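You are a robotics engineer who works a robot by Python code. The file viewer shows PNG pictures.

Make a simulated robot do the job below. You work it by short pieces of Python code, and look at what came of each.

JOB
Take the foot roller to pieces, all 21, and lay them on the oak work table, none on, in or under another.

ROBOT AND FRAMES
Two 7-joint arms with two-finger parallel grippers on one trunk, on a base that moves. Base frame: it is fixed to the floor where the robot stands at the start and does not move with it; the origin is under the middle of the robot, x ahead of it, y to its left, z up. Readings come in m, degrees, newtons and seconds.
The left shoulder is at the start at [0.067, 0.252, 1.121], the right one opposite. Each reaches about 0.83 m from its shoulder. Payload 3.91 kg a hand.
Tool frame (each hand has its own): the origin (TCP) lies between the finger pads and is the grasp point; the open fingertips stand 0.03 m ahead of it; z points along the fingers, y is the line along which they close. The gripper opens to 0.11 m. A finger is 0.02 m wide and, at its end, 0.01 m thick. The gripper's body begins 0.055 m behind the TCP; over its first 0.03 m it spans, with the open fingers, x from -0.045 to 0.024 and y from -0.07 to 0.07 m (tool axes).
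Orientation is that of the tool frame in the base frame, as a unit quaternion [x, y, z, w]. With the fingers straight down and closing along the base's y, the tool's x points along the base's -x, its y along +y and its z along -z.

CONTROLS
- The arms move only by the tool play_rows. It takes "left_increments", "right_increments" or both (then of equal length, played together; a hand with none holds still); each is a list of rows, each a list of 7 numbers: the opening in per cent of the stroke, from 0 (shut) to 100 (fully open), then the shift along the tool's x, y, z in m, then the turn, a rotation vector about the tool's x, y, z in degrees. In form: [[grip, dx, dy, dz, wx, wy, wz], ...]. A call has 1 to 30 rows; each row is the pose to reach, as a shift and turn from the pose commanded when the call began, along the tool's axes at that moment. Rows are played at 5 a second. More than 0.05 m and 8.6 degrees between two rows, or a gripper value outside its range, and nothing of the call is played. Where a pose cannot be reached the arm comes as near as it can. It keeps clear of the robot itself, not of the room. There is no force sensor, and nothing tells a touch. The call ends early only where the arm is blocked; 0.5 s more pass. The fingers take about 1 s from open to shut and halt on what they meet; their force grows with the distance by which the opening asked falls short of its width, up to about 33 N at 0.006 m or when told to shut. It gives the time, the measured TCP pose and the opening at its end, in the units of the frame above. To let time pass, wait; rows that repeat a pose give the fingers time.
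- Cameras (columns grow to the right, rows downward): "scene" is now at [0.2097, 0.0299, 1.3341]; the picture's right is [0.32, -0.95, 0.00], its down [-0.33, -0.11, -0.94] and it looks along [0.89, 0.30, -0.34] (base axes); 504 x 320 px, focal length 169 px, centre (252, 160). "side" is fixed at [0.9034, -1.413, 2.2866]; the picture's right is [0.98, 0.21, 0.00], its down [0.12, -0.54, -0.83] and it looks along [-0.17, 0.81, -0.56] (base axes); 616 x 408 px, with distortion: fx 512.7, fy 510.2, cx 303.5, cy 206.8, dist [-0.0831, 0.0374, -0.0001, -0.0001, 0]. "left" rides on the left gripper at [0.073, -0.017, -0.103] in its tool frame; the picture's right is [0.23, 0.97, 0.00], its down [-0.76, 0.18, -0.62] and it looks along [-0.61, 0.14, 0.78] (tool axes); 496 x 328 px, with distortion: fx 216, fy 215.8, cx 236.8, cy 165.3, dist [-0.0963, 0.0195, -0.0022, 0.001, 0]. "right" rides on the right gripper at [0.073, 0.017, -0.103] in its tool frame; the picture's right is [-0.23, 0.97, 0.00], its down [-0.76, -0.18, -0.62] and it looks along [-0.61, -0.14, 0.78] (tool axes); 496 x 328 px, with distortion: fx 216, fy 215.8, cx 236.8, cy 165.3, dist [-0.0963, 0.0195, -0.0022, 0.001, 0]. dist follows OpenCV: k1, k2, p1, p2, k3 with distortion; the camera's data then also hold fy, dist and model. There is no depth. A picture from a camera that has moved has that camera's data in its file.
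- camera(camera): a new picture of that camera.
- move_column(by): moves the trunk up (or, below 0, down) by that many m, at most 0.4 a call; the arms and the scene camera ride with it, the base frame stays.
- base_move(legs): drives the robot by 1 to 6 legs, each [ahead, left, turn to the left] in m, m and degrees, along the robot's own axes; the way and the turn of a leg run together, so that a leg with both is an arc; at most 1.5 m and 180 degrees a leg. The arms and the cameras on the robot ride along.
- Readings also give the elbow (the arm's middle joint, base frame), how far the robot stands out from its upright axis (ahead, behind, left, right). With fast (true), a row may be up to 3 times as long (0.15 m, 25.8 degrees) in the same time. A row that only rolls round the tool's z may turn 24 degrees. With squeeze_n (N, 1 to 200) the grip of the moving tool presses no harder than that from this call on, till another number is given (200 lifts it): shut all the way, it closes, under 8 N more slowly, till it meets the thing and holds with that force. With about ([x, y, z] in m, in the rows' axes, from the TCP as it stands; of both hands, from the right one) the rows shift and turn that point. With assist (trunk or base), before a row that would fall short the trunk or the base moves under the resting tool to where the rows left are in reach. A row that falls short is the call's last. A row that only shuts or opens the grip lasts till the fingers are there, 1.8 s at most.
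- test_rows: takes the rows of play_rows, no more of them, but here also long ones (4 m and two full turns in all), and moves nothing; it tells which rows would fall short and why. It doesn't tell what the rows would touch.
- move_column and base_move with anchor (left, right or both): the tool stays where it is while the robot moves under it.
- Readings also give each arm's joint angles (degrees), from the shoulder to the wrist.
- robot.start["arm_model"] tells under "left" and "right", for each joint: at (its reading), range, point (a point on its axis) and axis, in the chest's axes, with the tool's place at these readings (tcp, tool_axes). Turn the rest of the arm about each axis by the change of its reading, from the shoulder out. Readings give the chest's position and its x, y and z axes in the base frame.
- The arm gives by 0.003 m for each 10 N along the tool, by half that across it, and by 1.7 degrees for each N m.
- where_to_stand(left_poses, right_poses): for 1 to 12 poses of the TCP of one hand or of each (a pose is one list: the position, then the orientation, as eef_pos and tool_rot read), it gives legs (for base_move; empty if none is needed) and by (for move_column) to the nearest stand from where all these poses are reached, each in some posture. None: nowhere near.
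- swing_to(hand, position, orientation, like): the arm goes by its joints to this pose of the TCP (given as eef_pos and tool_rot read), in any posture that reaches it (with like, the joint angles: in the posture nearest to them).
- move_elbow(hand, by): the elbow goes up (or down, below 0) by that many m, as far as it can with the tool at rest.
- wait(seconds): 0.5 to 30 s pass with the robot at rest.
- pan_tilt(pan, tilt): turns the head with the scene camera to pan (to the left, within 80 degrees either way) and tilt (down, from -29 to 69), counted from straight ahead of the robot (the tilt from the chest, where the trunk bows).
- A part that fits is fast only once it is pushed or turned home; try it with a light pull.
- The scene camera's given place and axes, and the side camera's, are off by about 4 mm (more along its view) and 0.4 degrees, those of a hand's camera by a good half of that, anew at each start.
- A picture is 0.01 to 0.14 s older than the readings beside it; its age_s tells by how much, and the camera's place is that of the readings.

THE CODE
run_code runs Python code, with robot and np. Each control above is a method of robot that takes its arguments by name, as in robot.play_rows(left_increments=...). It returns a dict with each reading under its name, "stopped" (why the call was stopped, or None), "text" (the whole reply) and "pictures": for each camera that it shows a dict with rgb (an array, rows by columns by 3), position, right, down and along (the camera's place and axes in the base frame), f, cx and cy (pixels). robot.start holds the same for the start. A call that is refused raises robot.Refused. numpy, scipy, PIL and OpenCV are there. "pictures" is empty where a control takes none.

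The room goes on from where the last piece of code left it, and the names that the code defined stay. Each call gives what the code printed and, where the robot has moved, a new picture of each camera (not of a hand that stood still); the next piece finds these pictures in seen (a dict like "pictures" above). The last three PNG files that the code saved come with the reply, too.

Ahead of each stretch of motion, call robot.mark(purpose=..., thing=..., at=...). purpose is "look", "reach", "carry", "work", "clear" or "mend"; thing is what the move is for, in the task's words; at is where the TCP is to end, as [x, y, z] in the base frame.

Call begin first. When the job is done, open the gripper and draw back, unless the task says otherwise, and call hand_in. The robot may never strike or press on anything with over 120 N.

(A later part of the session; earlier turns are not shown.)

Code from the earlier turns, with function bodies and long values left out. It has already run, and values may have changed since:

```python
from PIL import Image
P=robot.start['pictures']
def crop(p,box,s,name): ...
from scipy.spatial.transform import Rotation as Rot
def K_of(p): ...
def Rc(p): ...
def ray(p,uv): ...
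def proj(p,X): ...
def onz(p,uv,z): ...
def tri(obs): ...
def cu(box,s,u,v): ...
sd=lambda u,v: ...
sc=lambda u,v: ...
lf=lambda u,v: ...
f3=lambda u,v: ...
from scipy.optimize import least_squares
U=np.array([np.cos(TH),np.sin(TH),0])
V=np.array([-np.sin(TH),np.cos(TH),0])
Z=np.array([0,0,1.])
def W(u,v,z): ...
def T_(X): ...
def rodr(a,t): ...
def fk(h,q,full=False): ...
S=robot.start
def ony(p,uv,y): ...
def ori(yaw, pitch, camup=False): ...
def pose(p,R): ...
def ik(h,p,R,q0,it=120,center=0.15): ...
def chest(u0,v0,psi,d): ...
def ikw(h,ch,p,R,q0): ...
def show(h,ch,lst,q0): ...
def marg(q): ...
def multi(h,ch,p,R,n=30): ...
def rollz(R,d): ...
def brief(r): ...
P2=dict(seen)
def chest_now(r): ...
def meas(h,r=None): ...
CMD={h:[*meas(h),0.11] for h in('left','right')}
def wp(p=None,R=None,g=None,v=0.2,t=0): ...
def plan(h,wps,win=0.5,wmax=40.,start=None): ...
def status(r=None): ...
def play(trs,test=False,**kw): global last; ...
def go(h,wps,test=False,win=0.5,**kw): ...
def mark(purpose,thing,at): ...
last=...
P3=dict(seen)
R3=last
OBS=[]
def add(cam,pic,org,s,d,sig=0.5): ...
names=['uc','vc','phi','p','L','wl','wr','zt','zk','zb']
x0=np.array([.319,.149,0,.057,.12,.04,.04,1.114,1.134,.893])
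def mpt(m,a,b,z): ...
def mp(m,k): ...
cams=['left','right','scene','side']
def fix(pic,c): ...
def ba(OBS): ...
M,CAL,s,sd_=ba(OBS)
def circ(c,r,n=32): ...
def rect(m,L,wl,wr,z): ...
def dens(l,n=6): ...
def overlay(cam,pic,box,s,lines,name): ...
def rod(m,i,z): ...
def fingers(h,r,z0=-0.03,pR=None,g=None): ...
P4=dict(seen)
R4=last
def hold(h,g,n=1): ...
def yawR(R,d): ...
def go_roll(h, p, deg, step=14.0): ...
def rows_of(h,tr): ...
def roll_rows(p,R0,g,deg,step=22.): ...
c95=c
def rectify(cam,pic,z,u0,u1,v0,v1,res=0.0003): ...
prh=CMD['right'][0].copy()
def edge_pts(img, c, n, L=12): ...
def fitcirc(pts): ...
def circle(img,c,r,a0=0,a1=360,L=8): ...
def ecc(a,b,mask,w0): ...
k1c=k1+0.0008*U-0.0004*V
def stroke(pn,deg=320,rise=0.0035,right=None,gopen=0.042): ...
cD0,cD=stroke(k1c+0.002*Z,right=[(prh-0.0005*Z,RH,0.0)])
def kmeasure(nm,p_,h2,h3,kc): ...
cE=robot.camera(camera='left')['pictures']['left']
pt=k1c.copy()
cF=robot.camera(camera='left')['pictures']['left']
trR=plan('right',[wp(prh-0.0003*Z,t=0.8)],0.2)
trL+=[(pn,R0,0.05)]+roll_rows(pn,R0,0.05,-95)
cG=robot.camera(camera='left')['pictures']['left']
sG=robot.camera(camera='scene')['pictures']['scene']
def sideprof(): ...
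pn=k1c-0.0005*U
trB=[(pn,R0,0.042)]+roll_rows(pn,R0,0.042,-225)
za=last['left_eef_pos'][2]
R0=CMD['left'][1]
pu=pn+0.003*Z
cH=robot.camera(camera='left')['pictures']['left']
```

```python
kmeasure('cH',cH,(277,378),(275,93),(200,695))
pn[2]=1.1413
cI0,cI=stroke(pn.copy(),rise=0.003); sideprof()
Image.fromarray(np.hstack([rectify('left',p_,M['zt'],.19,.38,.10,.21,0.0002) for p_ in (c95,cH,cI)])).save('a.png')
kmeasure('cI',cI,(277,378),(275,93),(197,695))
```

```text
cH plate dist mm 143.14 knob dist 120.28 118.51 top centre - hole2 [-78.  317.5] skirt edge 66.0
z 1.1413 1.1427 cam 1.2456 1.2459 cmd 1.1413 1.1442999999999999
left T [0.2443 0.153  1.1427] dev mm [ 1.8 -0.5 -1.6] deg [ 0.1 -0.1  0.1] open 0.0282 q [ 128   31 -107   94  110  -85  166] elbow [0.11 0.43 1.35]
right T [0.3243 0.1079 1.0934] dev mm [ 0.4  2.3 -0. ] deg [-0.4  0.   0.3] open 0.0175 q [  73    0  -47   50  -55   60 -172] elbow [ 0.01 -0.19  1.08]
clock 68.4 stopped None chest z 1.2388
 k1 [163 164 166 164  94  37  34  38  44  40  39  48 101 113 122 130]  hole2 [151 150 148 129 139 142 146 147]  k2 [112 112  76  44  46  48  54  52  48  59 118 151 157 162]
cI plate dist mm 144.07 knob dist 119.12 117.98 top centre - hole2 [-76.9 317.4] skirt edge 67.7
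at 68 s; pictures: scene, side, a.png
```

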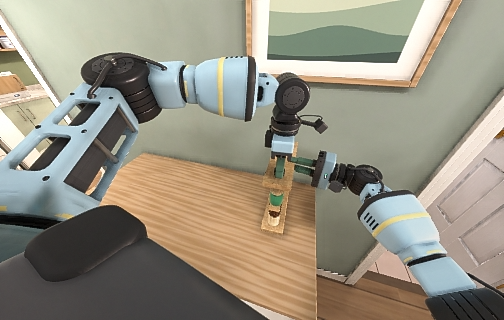

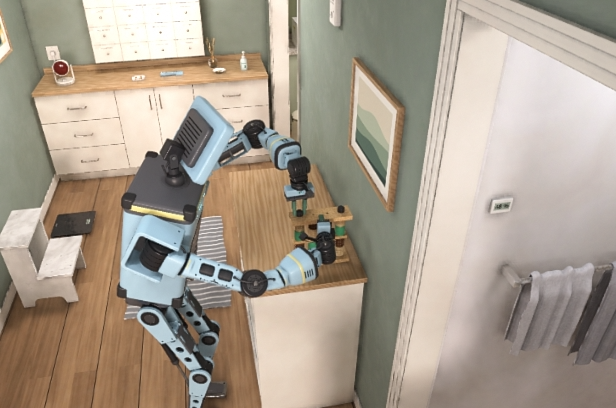

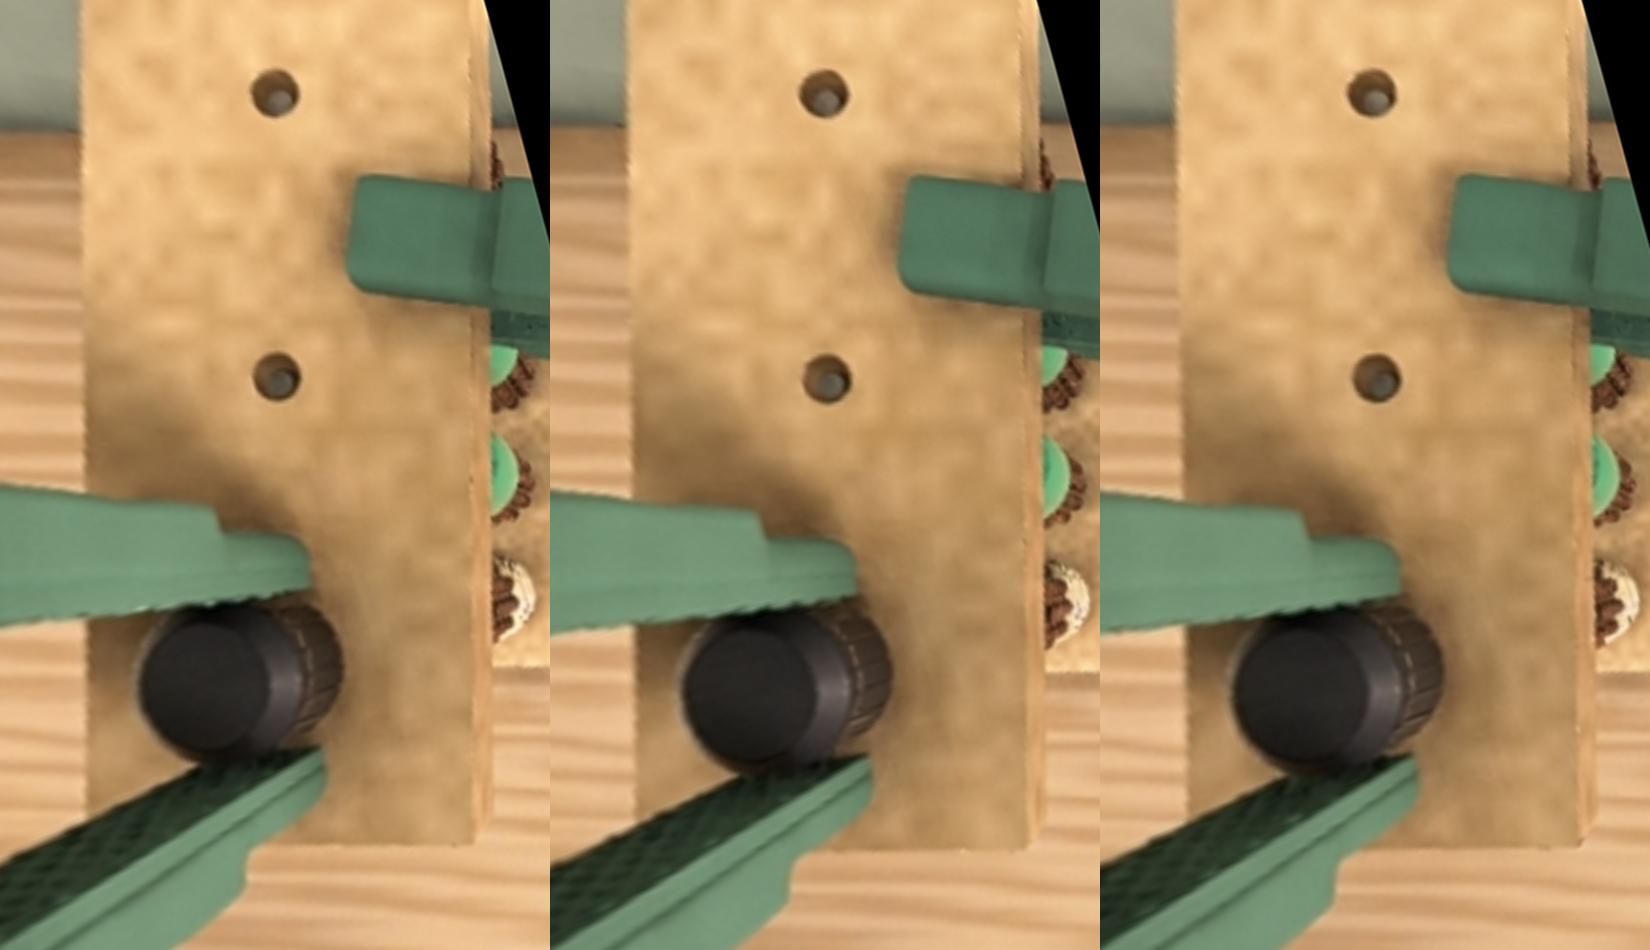

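```python
def zavg(r,c): return (r['left_eef_pos'][2]+c['position'][2]-0.1033)/2
for i in range(2):
    pn[2]+=0.001
    ca,cb=stroke(pn.copy(),rise=0.0042); d=CMD['left'][0][2]-zavg(last,cb); print('deflection mm',round(d*1000,1)); sideprof()
    try: kmeasure('c',cb,(277,378),(275,93),(195,695))
    except Exception as e: print(e)
    if d<0.0016: break
Image.fromarray(np.hstack([rectify('left',p_,M['zt'],.19,.38,.10,.21,0.0002) for p_ in (c95,cI,cb)])).save('a.png')
```

```text
z 1.1431 1.1465 cam 1.2445 1.2489 cmd 1.1422999999999999 1.1464999999999999
left T [0.2425 0.1528 1.1465] dev mm [ 0.  -0.7  0. ] deg [ 0.1 -0.1  0.3] open 0.0283 q [ 128   31 -107   94  111  -85  166] elbow [0.11 0.43 1.35]
right T [0.3242 0.1078 1.0929] dev mm [ 0.4  2.2 -0.5] deg [0.  0.  0.4] open 0.0175 q [  73    0  -47   50  -55   60 -172] elbow [ 0.01 -0.19  1.08]
clock 77.6 stopped None chest z 1.2395
deflection mm 0.4
 k1 [162 164 165 130  56  28  32  50  46  42  42  64 104 112 122 127]  hole2 [156 156 152 114 126 144 148 150]  k2 [112 112  77  44  46  50  56  54  52  60 118 155 160 164]
c plate dist mm 146.85 knob dist 136.28 118.63 top centre - hole2 [-88.2 309.1] skirt edge 58.8
at 78 s; pictures: scene, left, side, a.png
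```

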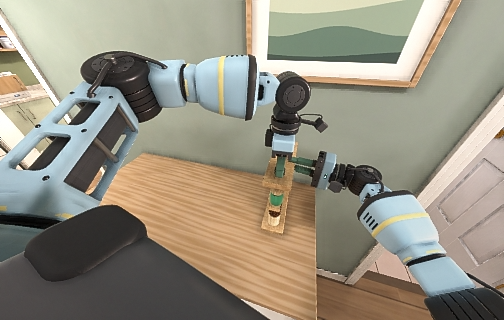

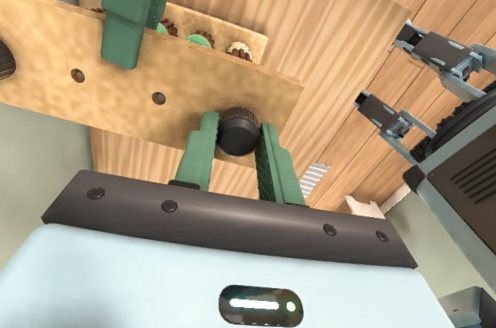

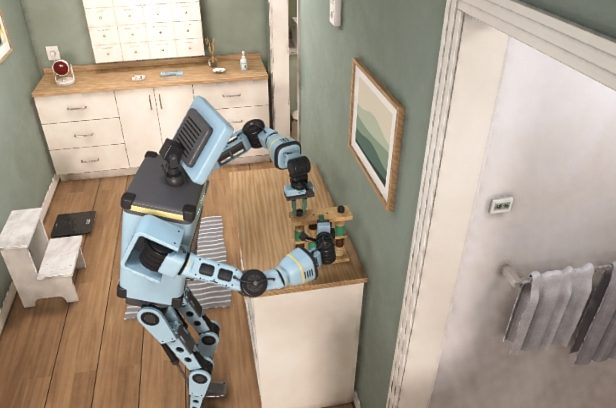

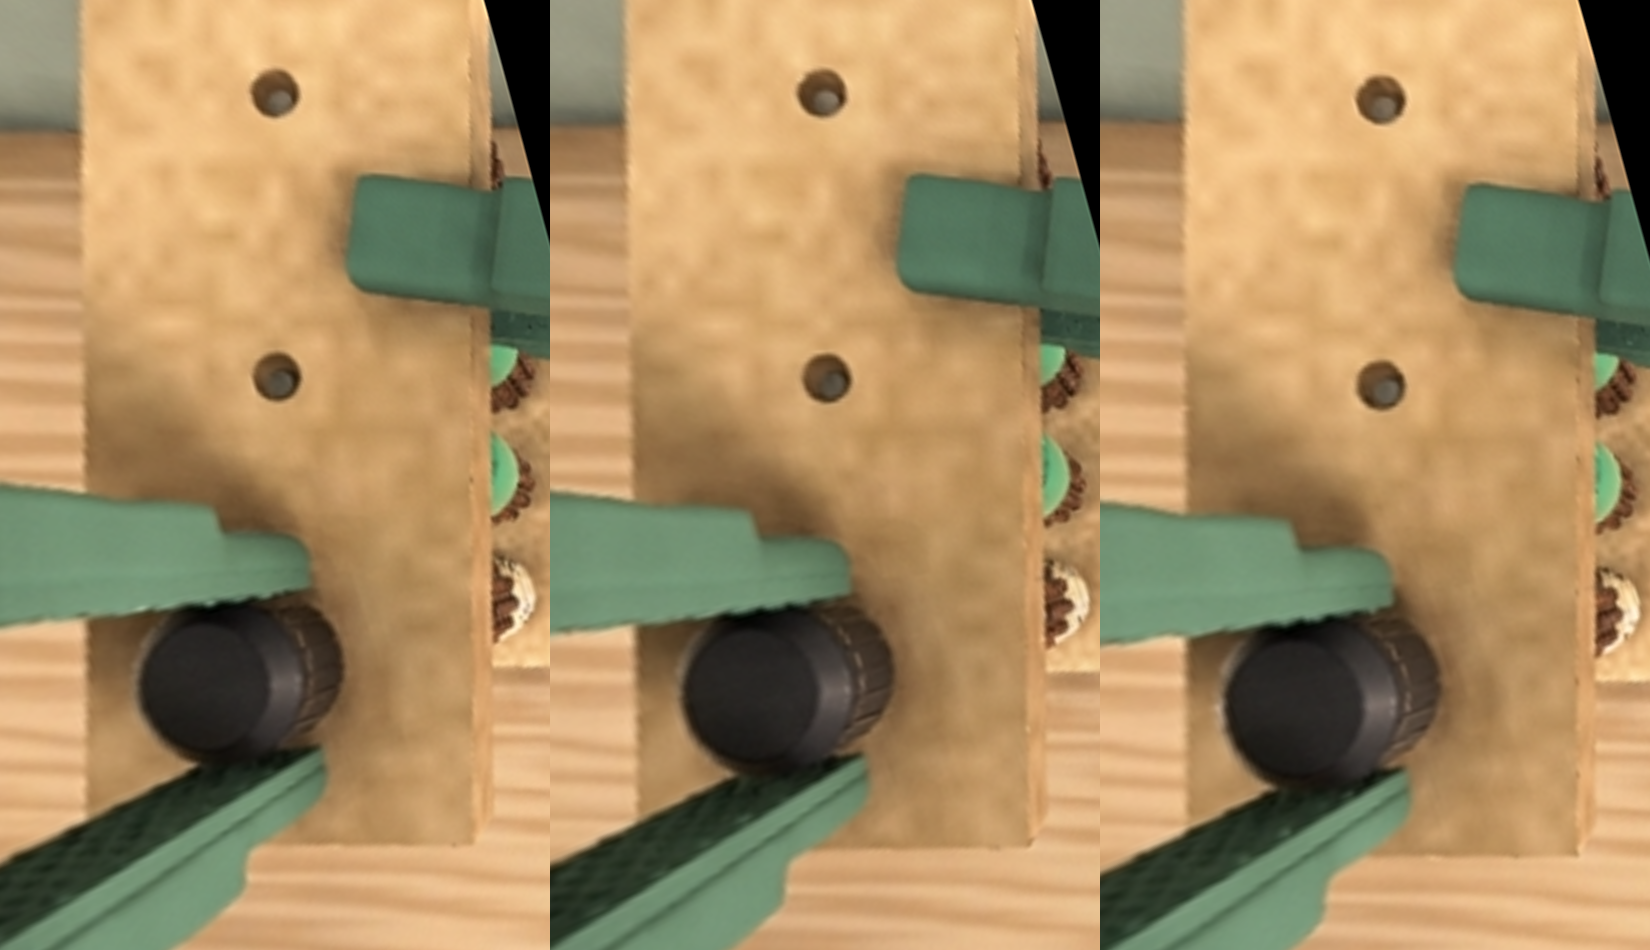

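```python
zgrip1=CMD['left'][0][2]
p=CMD['left'][0]+0.035*Z
mark('carry','near knob',p)
go('left',[wp(p,v=0.06)],win=0.3); status()
crop(seen['scene'],(250,135,320,205),12,'a.png'); crop(seen['side'],(280,180,350,240),12,'b.png'); crop(seen['left'],(120,20,340,200),5,'c.png')
for nm,p_,uvs in [('side',P['side'],[f3(947,492),f3(1101,834),f3(748,882)]),('left',P['left'],[f3(1315,350),f3(540,457)]),('scene',P2['scene'],[(143,153),(316,186),(316,318)])]:
    print(nm,[T_(onz(fix(p_,CAL[nm]),uv,0.86))[:2] for uv in uvs])
for a,b in [((1180,632),(935,310)),((1047,438),(510,312))]:
    X,e=tri([(fix(P['side'],CAL['side']),f3(*a)),(fix(P['scene'],CAL['scene']),f3(*b))]); print('frame',T_(X),e)
```

```text
left T [0.242  0.1531 1.182 ] dev mm [-0.4 -0.4  0.5] deg [-0.  -0.2 -0.1] open 0.0283 q [ 131   30 -105   92  113  -89  164] elbow [0.11 0.43 1.37]
right T [0.3242 0.1078 1.093 ] dev mm [ 0.4  2.2 -0.4] deg [-0.1  0.1  0.3] open 0.0175 q [  73    0  -47   50  -55   60 -172] elbow [ 0.01 -0.18  1.08]
clock 79.0 stopped None chest z 1.2396
side [array([0.492 , 0.9904]), array([ 0.4965, -0.0003]), array([ 0.0077, -0.0034])]
left [array([0.5018, 0.9959]), array([0.5004, 0.1368])]
scene [array([0.4889, 0.9875]), array([ 0.4932, -0.0044]), array([ 0.0145, -0.0002])]
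frame [ 0.4987 -0.1815  1.3136] [0.006, 0.006]
frame [0.4834 0.3232 1.3102] [0.0012, 0.0012]
at 79 s; pictures: scene, left, side, a.png, b.png, c.png
```

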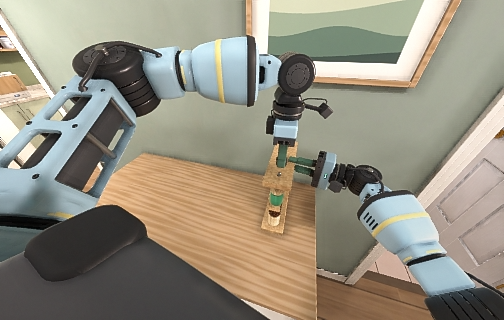

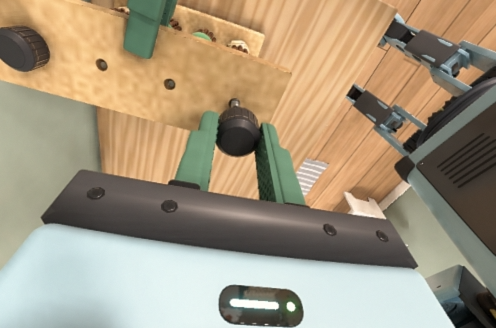

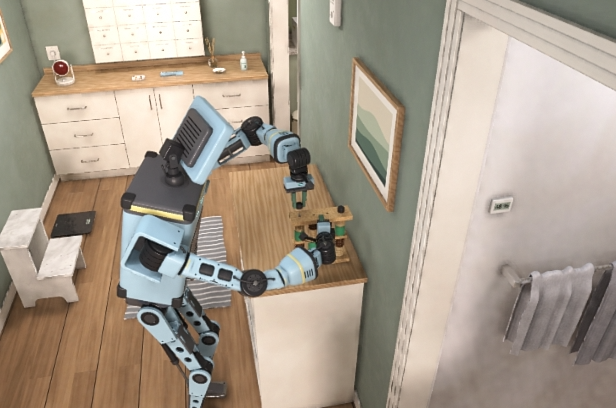

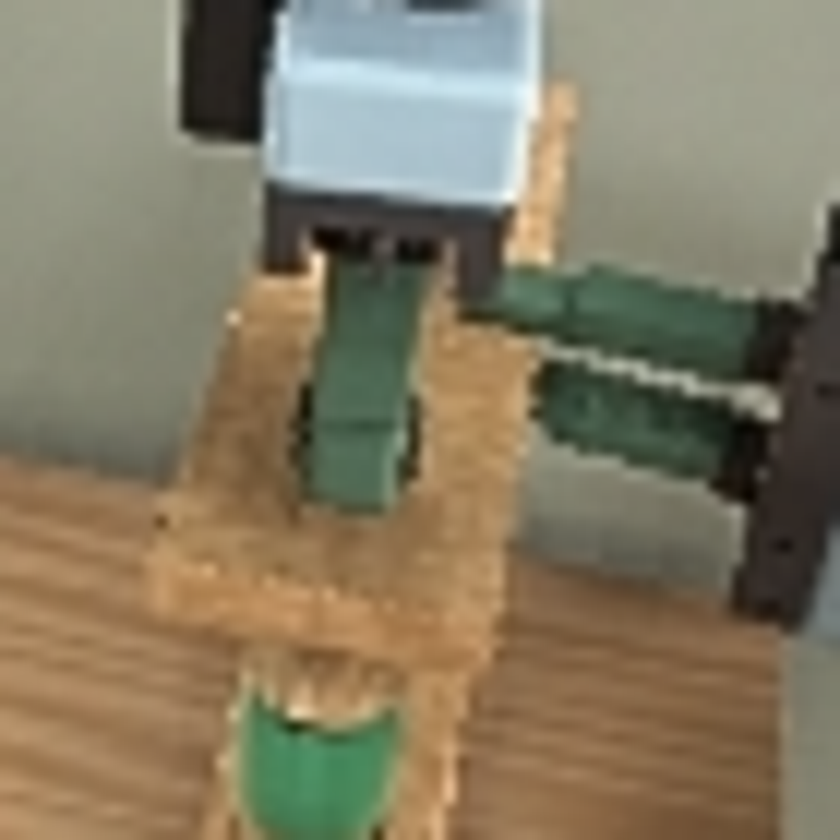

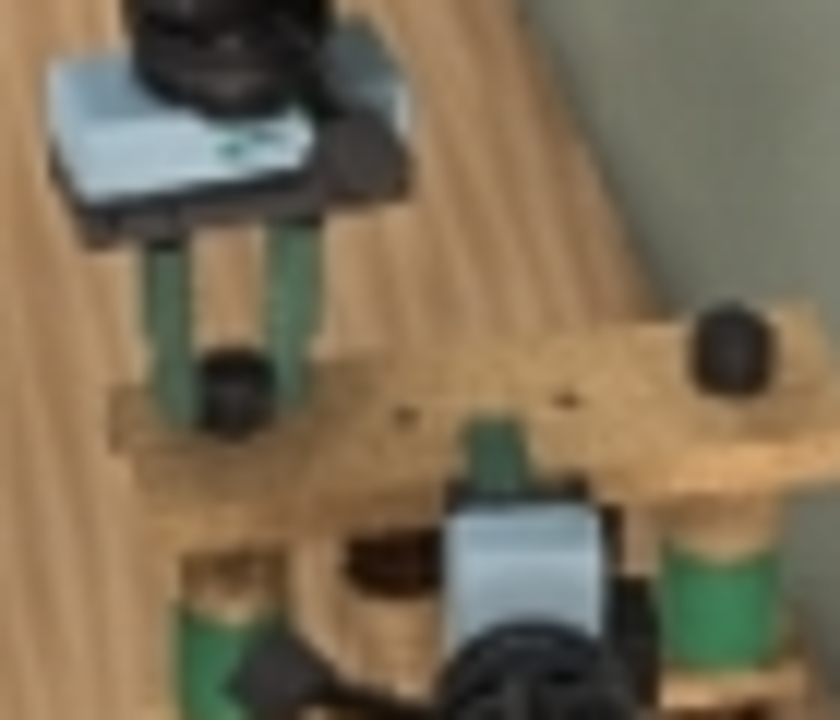

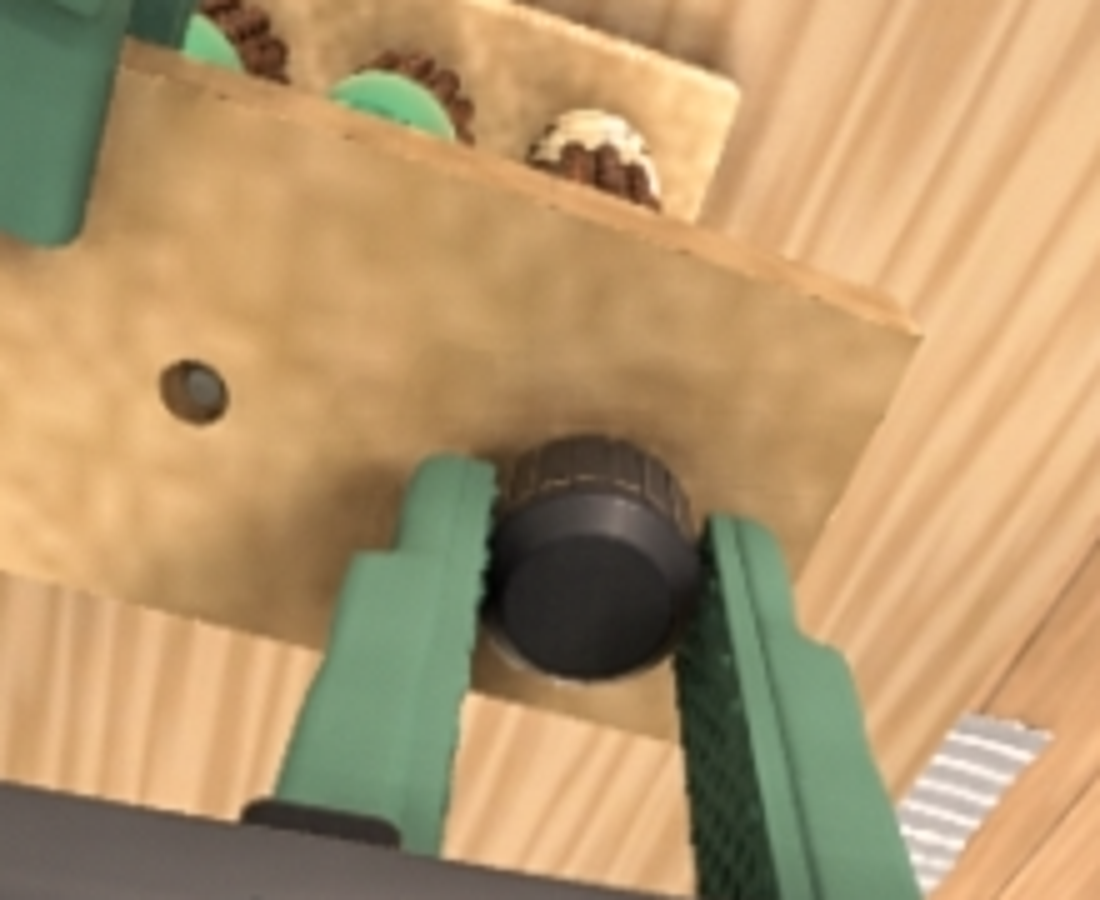

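```python
P6=dict(seen); R6=last
crop(P6['scene'],(235,15,400,205),6,'a.png')
crop(P3['right'],(330,60,496,200),6,'b.png')
crop(P['side'],(340,50,420,220),6,'c.png')
```

```text
at 79 s; pictures: a.png, b.png, c.png
```

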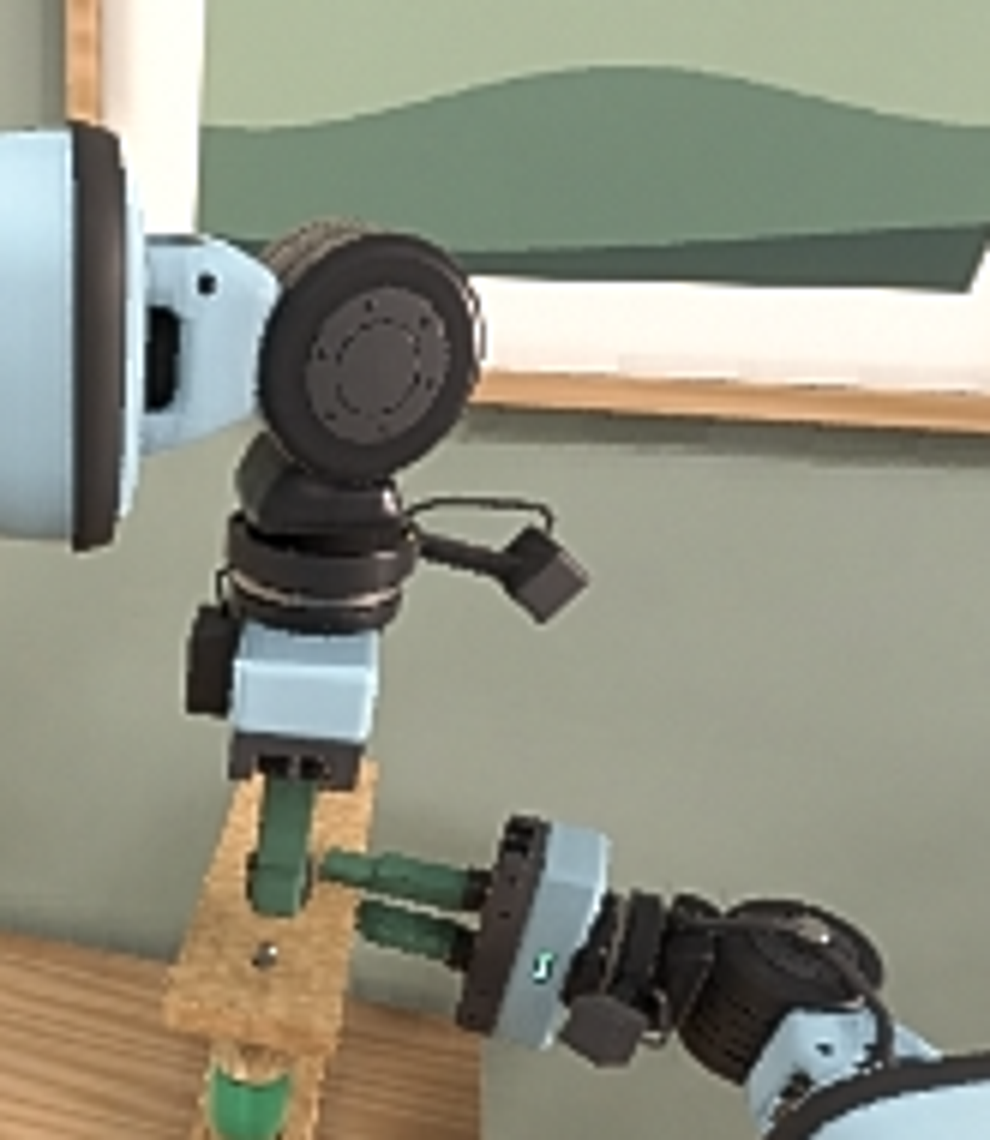

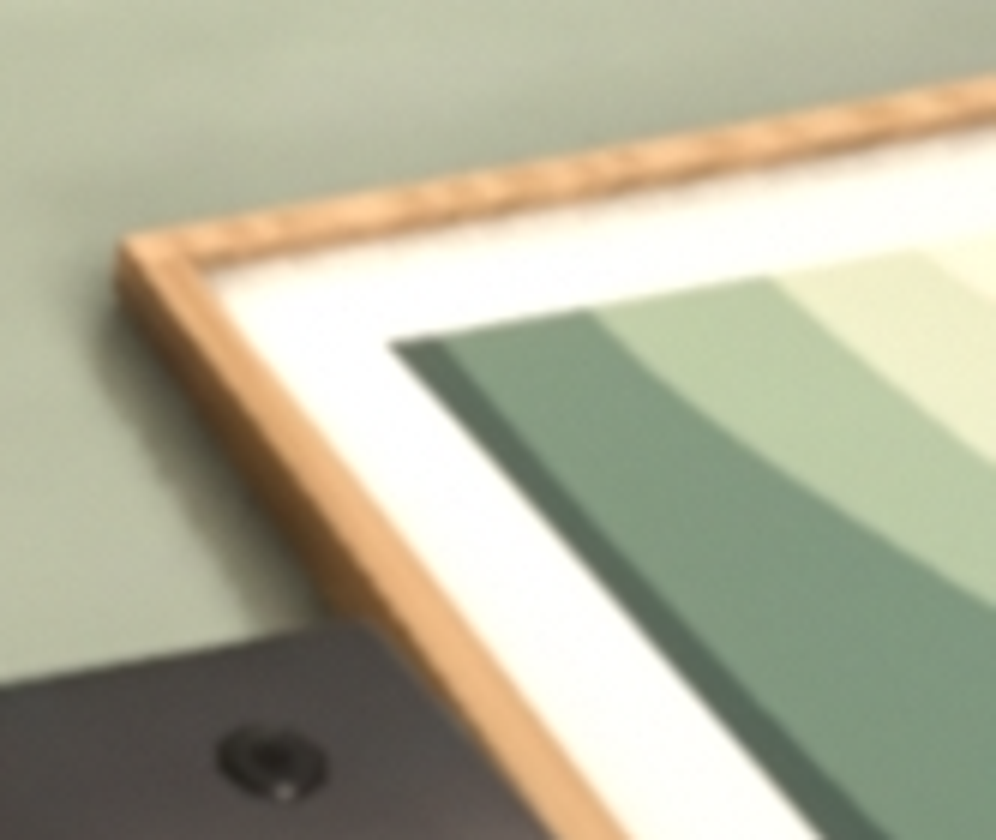

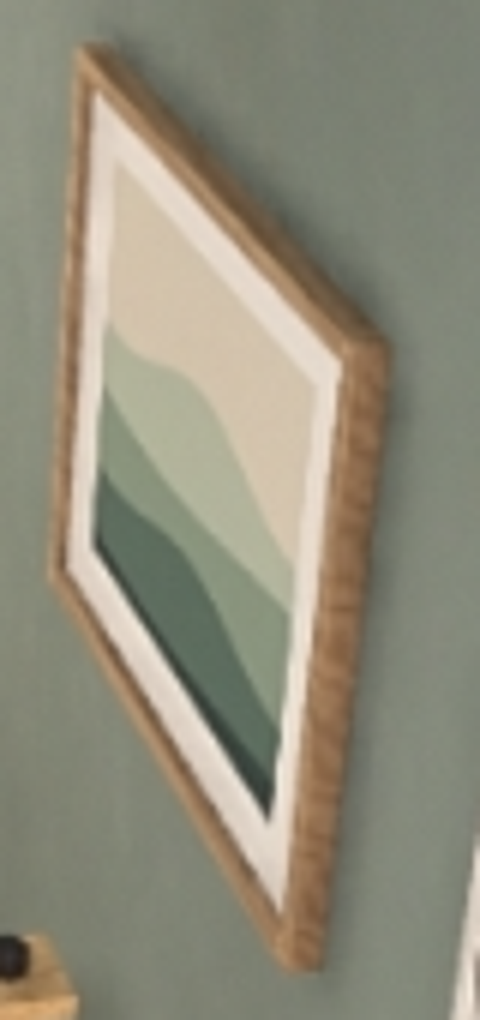

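```python
F=lambda cam,p_:fix(p_,CAL[cam])
X,e=tri([(F('side',P['side']),cu((340,50),6,48,578)),(F('scene',P['scene']),f3(510,312)),(F('right',P3['right']),cu((330,60),6,120,242))]); print('frame front low left',T_(X),e)
X,e=tri([(F('side',P['side']),cu((340,50),6,281,966)),(F('scene',P['scene']),f3(935,310))]); print('frame front low right',T_(X),e)
def onplane(p_,uv,n,X0):
    o,v=ray(p_,uv); return o+v*((X0-o)@n)/(v@n)
print('frame back low right',T_(onplane(F('side',P['side']),cu((340,50),6,323,968),V,X)))
X,e=tri([(F('side',P['side']),cu((340,50),6,93,545)),(F('right',P3['right']),cu((330,60),6,388,344))]); print('print corner',T_(X),e)
p,R=meas('left'); q=F('scene',P6['scene'])
for nm,uv,y in [('cam far',(590,578),-.017),('cam low',(542,624),-.017),('cam top',(535,525),-.017),('cable',(548,508),-.01),('bump',(187,700),0),('bump top',(195,612),0),('wrist right',(483,335),0),('wrist top',(350,222),0),('flange l',(228,560),0),('flange r',(416,560),0)]:
    X=onplane(q,cu((235,15),6,*uv),R[:,1],p+y*R[:,1]); print(nm,R.T@(X-p))
```

```text
frame front low left [0.4802 0.3225 1.3092] [0.0024, 0.0011, 0.0018]
frame front low right [ 0.4783 -0.1741  1.3126] [0.004, 0.004]
frame back low right [ 0.5037 -0.1741  1.3128]
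print corner [0.4902 0.2582 1.3665] [0.0013, 0.0013]
cam far [ 0.1005 -0.017  -0.1119]
cam low [ 0.0883 -0.017  -0.093 ]
cam top [ 0.0769 -0.017  -0.1298]
cable [ 0.0784 -0.01   -0.138 ]
bump [-0.0442 -0.     -0.0563]
bump top [-0.0428 -0.     -0.0943]
wrist right [ 0.0439 -0.     -0.1929]
wrist top [-0.0015 -0.     -0.2226]
flange l [-0.0315 -0.     -0.1155]
flange r [ 0.0361 -0.     -0.1201]
at 79 s; pictures: none, as the robot has not moved
```

```python
ZT=0.860
def td(h): return ori(h-180,90)   # top-down, tool x (camera side) at heading h in the table frame
pl=W(.12,.33,ZT+0.0335)
wps=[wp(W(.16,.29,1.165),td(235)),wp(pl+0.045*Z,td(175)),wp(pl,v=0.06)]
go('left',wps,test=True)
mark('carry','near knob',pl)
go('left',wps); status()
```

```text
rows 19 | every row is in reach
left T [0.1209 0.3295 0.8955] dev mm [ 0.9 -0.5  2. ] deg [0.  0.  0.2] open 0.0283 q [ 105   64 -122  127   71  -66   74] elbow [0.04 0.59 1.22]
right T [0.3242 0.1078 1.0931] dev mm [ 0.4  2.2 -0.3] deg [-0.2 -0.   0.1] open 0.0175 q [  73    0  -47   50  -55   59 -172] elbow [ 0.01 -0.19  1.08]
clock 82.9 stopped None chest z 1.2377
at 83 s; pictures: scene, left, side
```

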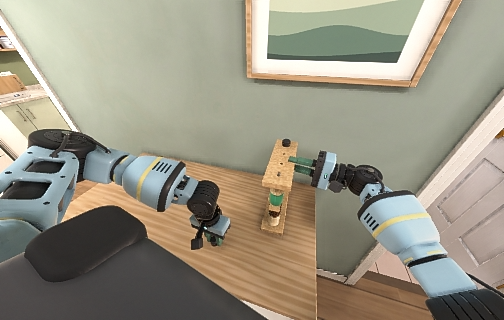

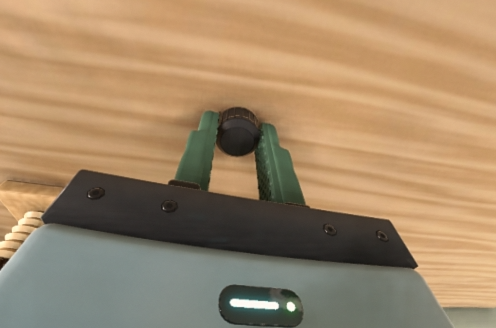

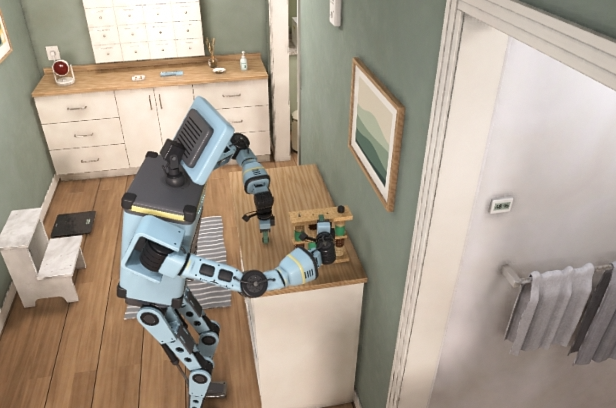

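```python
def nominal(h):
    sg=-1 if h=='left' else 1
    pos=np.array([0.07305,sg*0.017,-0.103]); al=np.array([-0.608,-sg*0.1418,0.7812]); al/=np.linalg.norm(al)
    ri=np.array([-sg*0.227,0.9739,0]); ri-=al*(ri@al); ri/=np.linalg.norm(ri)
    return pos,ri,np.cross(al,ri),al
def at_pose(h,pic,p,R):
    pos,ri,dn,al=nominal(h); q=dict(pic); q['position']=p+R@pos; q['right'],q['down'],q['along']=R@ri,R@dn,R@al; return q
for r_,p_ in [(S,P),(R3,P3),(R4,P4),(R6,P6),(last,seen)]:
    p,R=meas('left',r_); print(R.T@(p_['left']['position']-p),R.T@p_['left']['along'],R.T@p_['left']['right'])
I3=np.eye(3); z3=np.zeros(3)
ims=[]
for p_,g in [(P3['left'],0.11),(cG,0.0505),(cI,0.0282)]:
    q=at_pose('left',p_,z3,I3)
    ims.append(overlay('left',q,(95,85,375,215),6,fingers('left',None,pR=(z3,I3),g=g),'t.png'))
for i,n in enumerate('abc'): ims[i].save(n+'.png')
import os; os.remove('t.png')
```

```text
[ 0.0723 -0.017  -0.1031] [-0.6075  0.1401  0.7819] [0.227  0.9739 0.0018]
[ 0.075  -0.0151 -0.1031] [-0.6072  0.141   0.7819] [0.2286 0.9736 0.0021]
[ 0.0724 -0.0164 -0.104 ] [-0.6058  0.1438  0.7825] [ 0.227   0.9739 -0.0032]
[ 0.0719 -0.0177 -0.1026] [-0.6094  0.1411  0.7802] [0.2265 0.9741 0.0007]
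[ 0.073  -0.0158 -0.1014] [-0.6081  0.1412  0.7812] [0.2274 0.9738 0.001 ]
at 83 s; pictures: a.png, b.png, c.png
```

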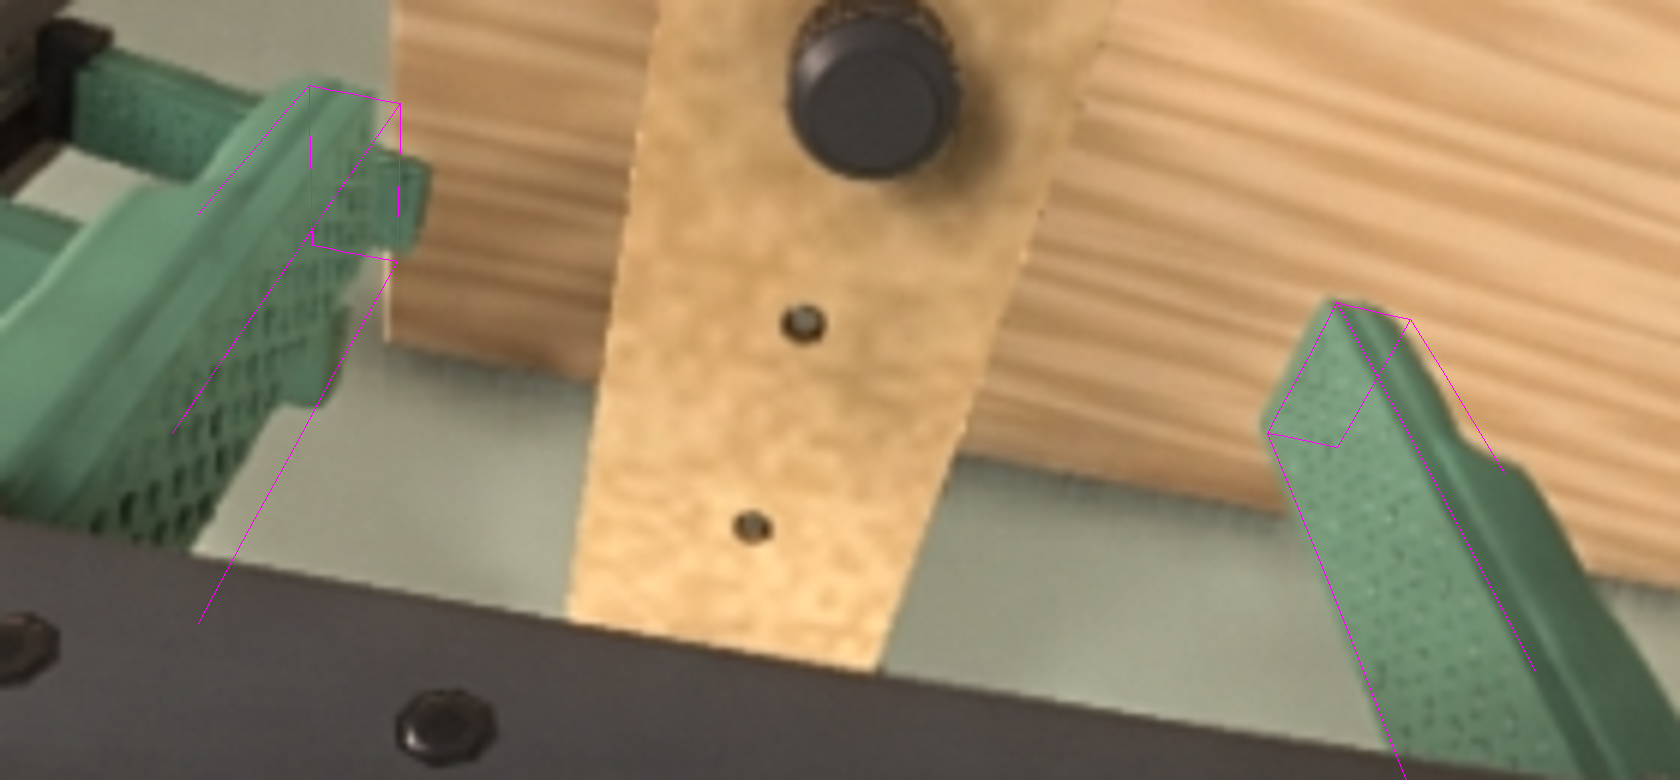

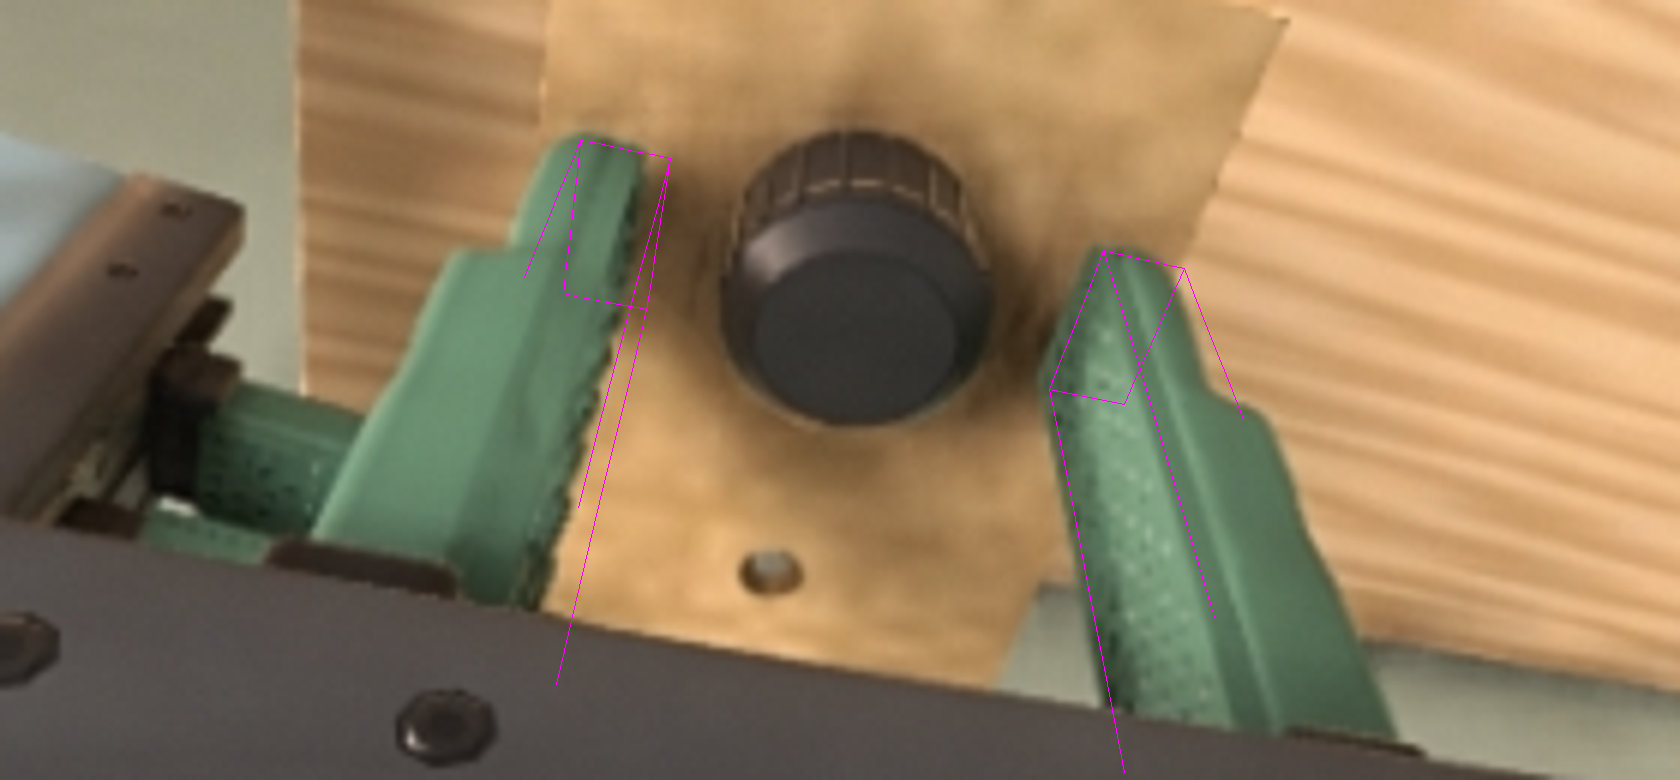

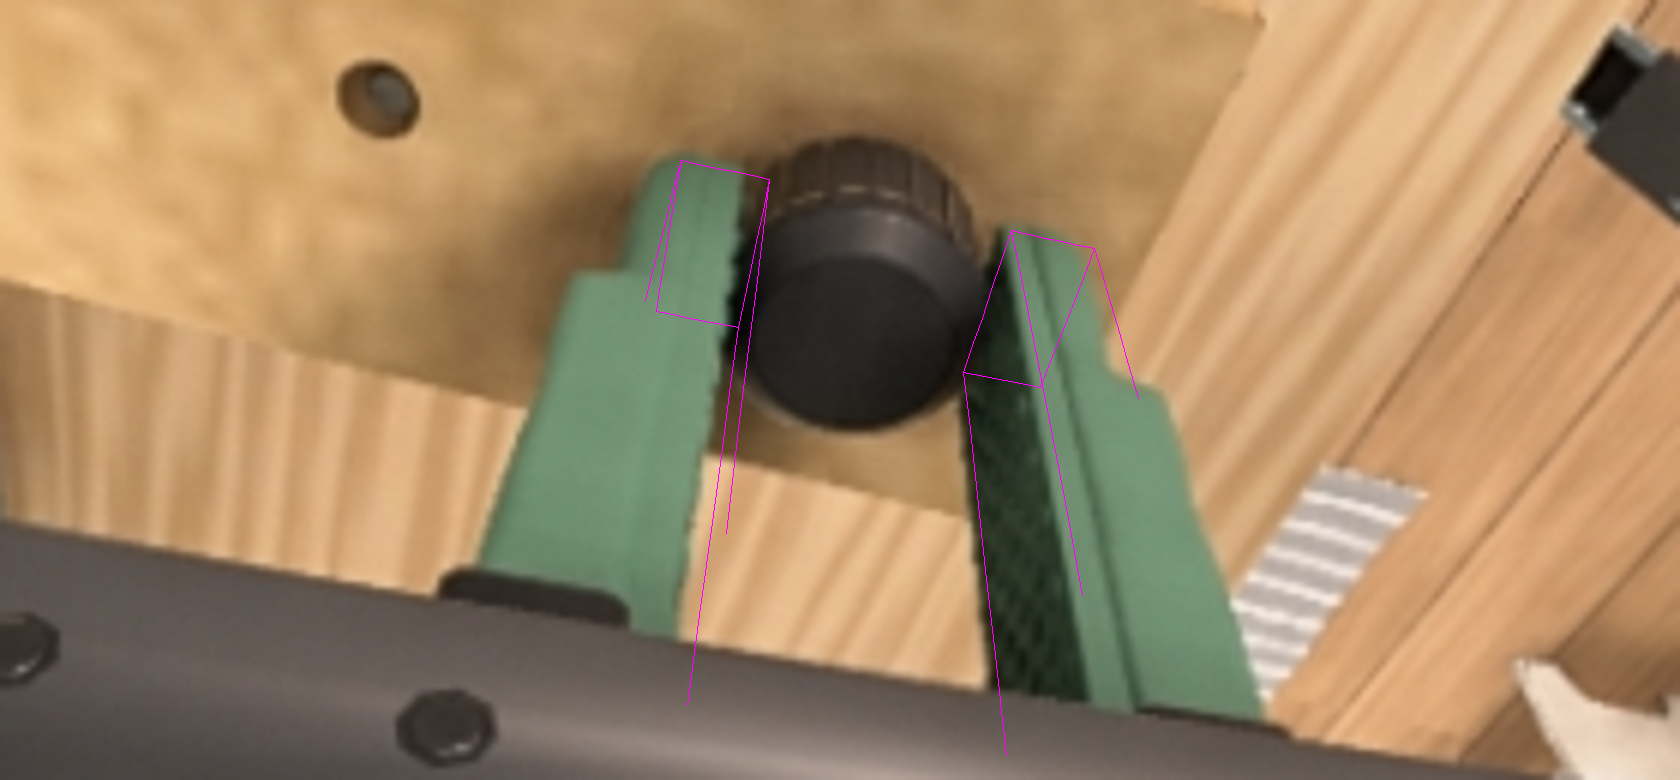

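```python
def avgpic(h,pic,r):
    q=at_pose(h,pic,*meas(h,r)); q['position']=(q['position']+pic['position'])/2
    Rm=Rot.from_matrix([Rc(q),Rc(pic)]).mean().as_matrix(); q['right'],q['down'],q['along']=Rm; return q
add('left',P4['left'],(160,15),6,dict(H2=(371,1008),TNR=(176,281),TNL=(893,467),BNR=(348,62),BNL=(655,145)),0.4)
add('left',P4['left'],(200,95),12,dict(K1=(446,590)),0.4)
FO=[(.11,-1,1,(377,93)),(.0505,-1,1,(645,148)),(.0282,-1,1,(743,168)),(.11,1,1,(1327,299)),(.0505,1,1,(1094,246)),(.0282,1,1,(1001,226)),(.11,1,-1,(1259,422)),(.0505,1,-1,(1039,380))]
tq=at_pose('left',cI,z3,I3)
def ba2():
    pics=[]
    for o in OBS:
        if o[0]!='side' and not any(o[1] is p for p in pics): pics.append(o[1])
    def res(x):
        m=dict(zip(names,x[:10])); C=x[10:34].reshape(4,6); f=x[34:37]; D=x[37:].reshape(-1,6); out=[]
        for cam,pic,k,uv,s in OBS:
            c=C[cams.index(cam)].copy()
            for i,p in enumerate(pics):
                if p is pic: c=c+D[i]
            out+=list((proj(fix(pic,c),mp(m,k))[0]-uv)/s)
        for g,sy,sx,uv in FO:
            out+=list((proj(fix(tq,C[0]),[sx*(.01+f[0]),sy*(g/2+f[1]),.03+f[2]])[0]-cu((95,85),6,*uv))/0.5)
        out+=list(f/np.array([.0005,.001,.001]))+[(m['zb']-0.8785)/0.0012,(m['zt']-1.1027)/0.001]
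        for i in range(4):
            k=0.55 if i<2 else 1
            out+=list(C[i,:3]/(0.003*k))+list(C[i,3:]/np.radians(0.35*k))
        out+=list((D[:,:3]/0.0009).ravel())+list((D[:,3:]/np.radians(0.1)).ravel())
        return np.array(out)
    s=least_squares(res,np.r_[x0,np.zeros(27+6*len(pics))],x_scale=0.001,loss='soft_l1',f_scale=2)
    return dict(zip(names,s.x[:10])),dict(zip(cams,s.x[10:34].reshape(4,6))),s
M,CAL,s=ba2(); print({k:round(float(v),4) for k,v in M.items()},s.x[34:37]); print(CAL); print(s.fun[2*len(OBS):2*len(OBS)+16].round(1))
q=F('left',avgpic('left',P6['left'],R6))
crop(P6['left'],(0,10,300,170),5,'a.png')
k2pre=W(.412,.156,1.175)
wps=[wp(g=0.045,t=0.4),wp(pl+0.05*Z,v=0.12),wp(W(.22,.33,1.15),td(125)),wp(W(.33,.23,1.19),td(80)),wp(k2pre,td(48),0.05)]
tr=plan('left',wps); play({'left':tr},test=True);
```

```text
{'uc': 0.3291, 'vc': 0.1548, 'phi': -0.0083, 'p': 0.0572, 'L': 0.1231, 'wl': 0.0391, 'wr': 0.0392, 'zt': 1.1027, 'zk': 1.1232, 'zb': 0.8784} [-0.0003  0.0009  0.0004]
{'left': array([ 0.0002, -0.0004, -0.0011,  0.0057,  0.0023,  0.0025]), 'right': array([ 0.0011,  0.0018, -0.0005,  0.0026, -0.0027, -0.0023]), 'scene': array([-0.0042,  0.0031,  0.0003,  0.0074, -0.0018, -0.0034]), 'side': array([ 0.0004, -0.0001, -0.0003,  0.0028, -0.0036,  0.0004])}
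[-0.4  0.3  0.1  0.2  0.4  0.5 -0.4 -0.6 -0.2 -0.4  0.2 -0.4  0.2  0.7  0.6 -0.1]
rows 23 | every row is in reach
at 83 s; pictures: scene, side, a.png
```

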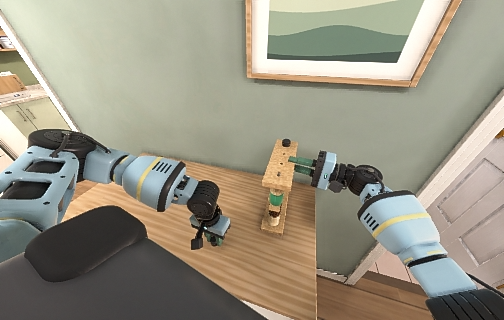

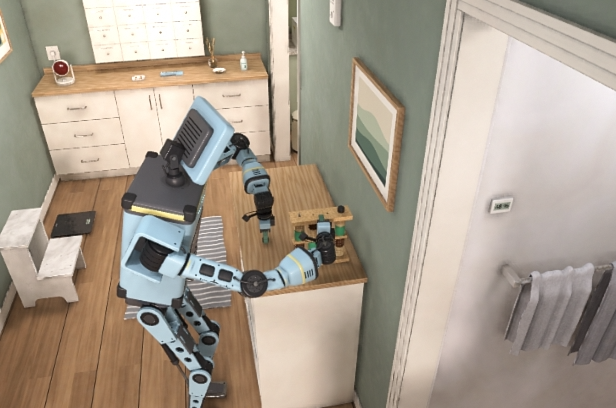

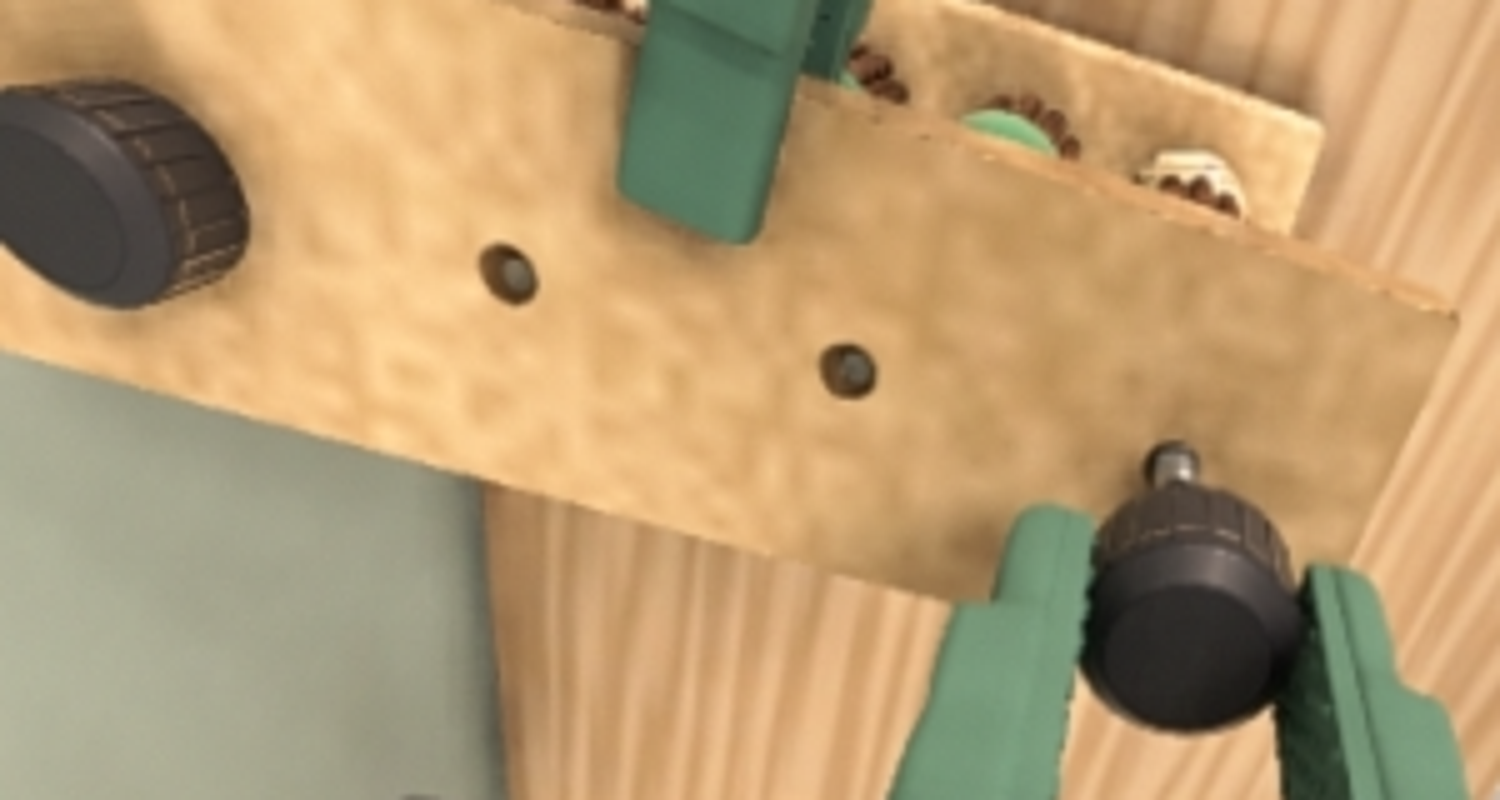

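```python
hs=[T_(onz(q,cu((0,10),5,*uv),M['zt'])) for uv in [(1172,467),(848,371),(509,273)]]; print(hs, hs[2]+(hs[2]-hs[0])/2)
k2pre=W(.414,.156,1.172)
wps=[wp(g=0.045,t=0.4),wp(pl+0.05*Z,v=0.12),wp(W(.22,.33,1.15),td(125)),wp(W(.33,.23,1.185),td(80)),wp(k2pre,td(45),0.05,v=0.15)]
mark('reach','far knob of the foot roller',k2pre)
play({'left':plan('left',wps)}); status()
c=robot.camera(camera='left')['pictures']['left']; qa=avgpic('left',c,last)
im=rectify('left',qa,M['zk'],.37,.46,.11,.20,0.0001); Image.fromarray(im).point(lambda x:255*(x/255)**0.6).save('a.png')
```

```text
[array([0.2451, 0.1553, 1.1027]), array([0.3029, 0.1556, 1.1027]), array([0.3603, 0.1555, 1.1027])] [0.4178 0.1556 1.1027]
left T [0.4146 0.1558 1.1714] dev mm [ 0.6 -0.2 -0.6] deg [0.2 0.  0.2] open 0.0502 q [ 116    2  -97   16  100 -100 -109] elbow [0.13 0.26 1.3 ]
right T [0.3242 0.1078 1.093 ] dev mm [ 0.4  2.2 -0.4] deg [-0.2  0.   0.2] open 0.0175 q [  73    0  -47   50  -55   59 -172] elbow [ 0.01 -0.19  1.08]
clock 88.0 stopped None chest z 1.238
at 88 s; pictures: scene, left, side, a.png
```

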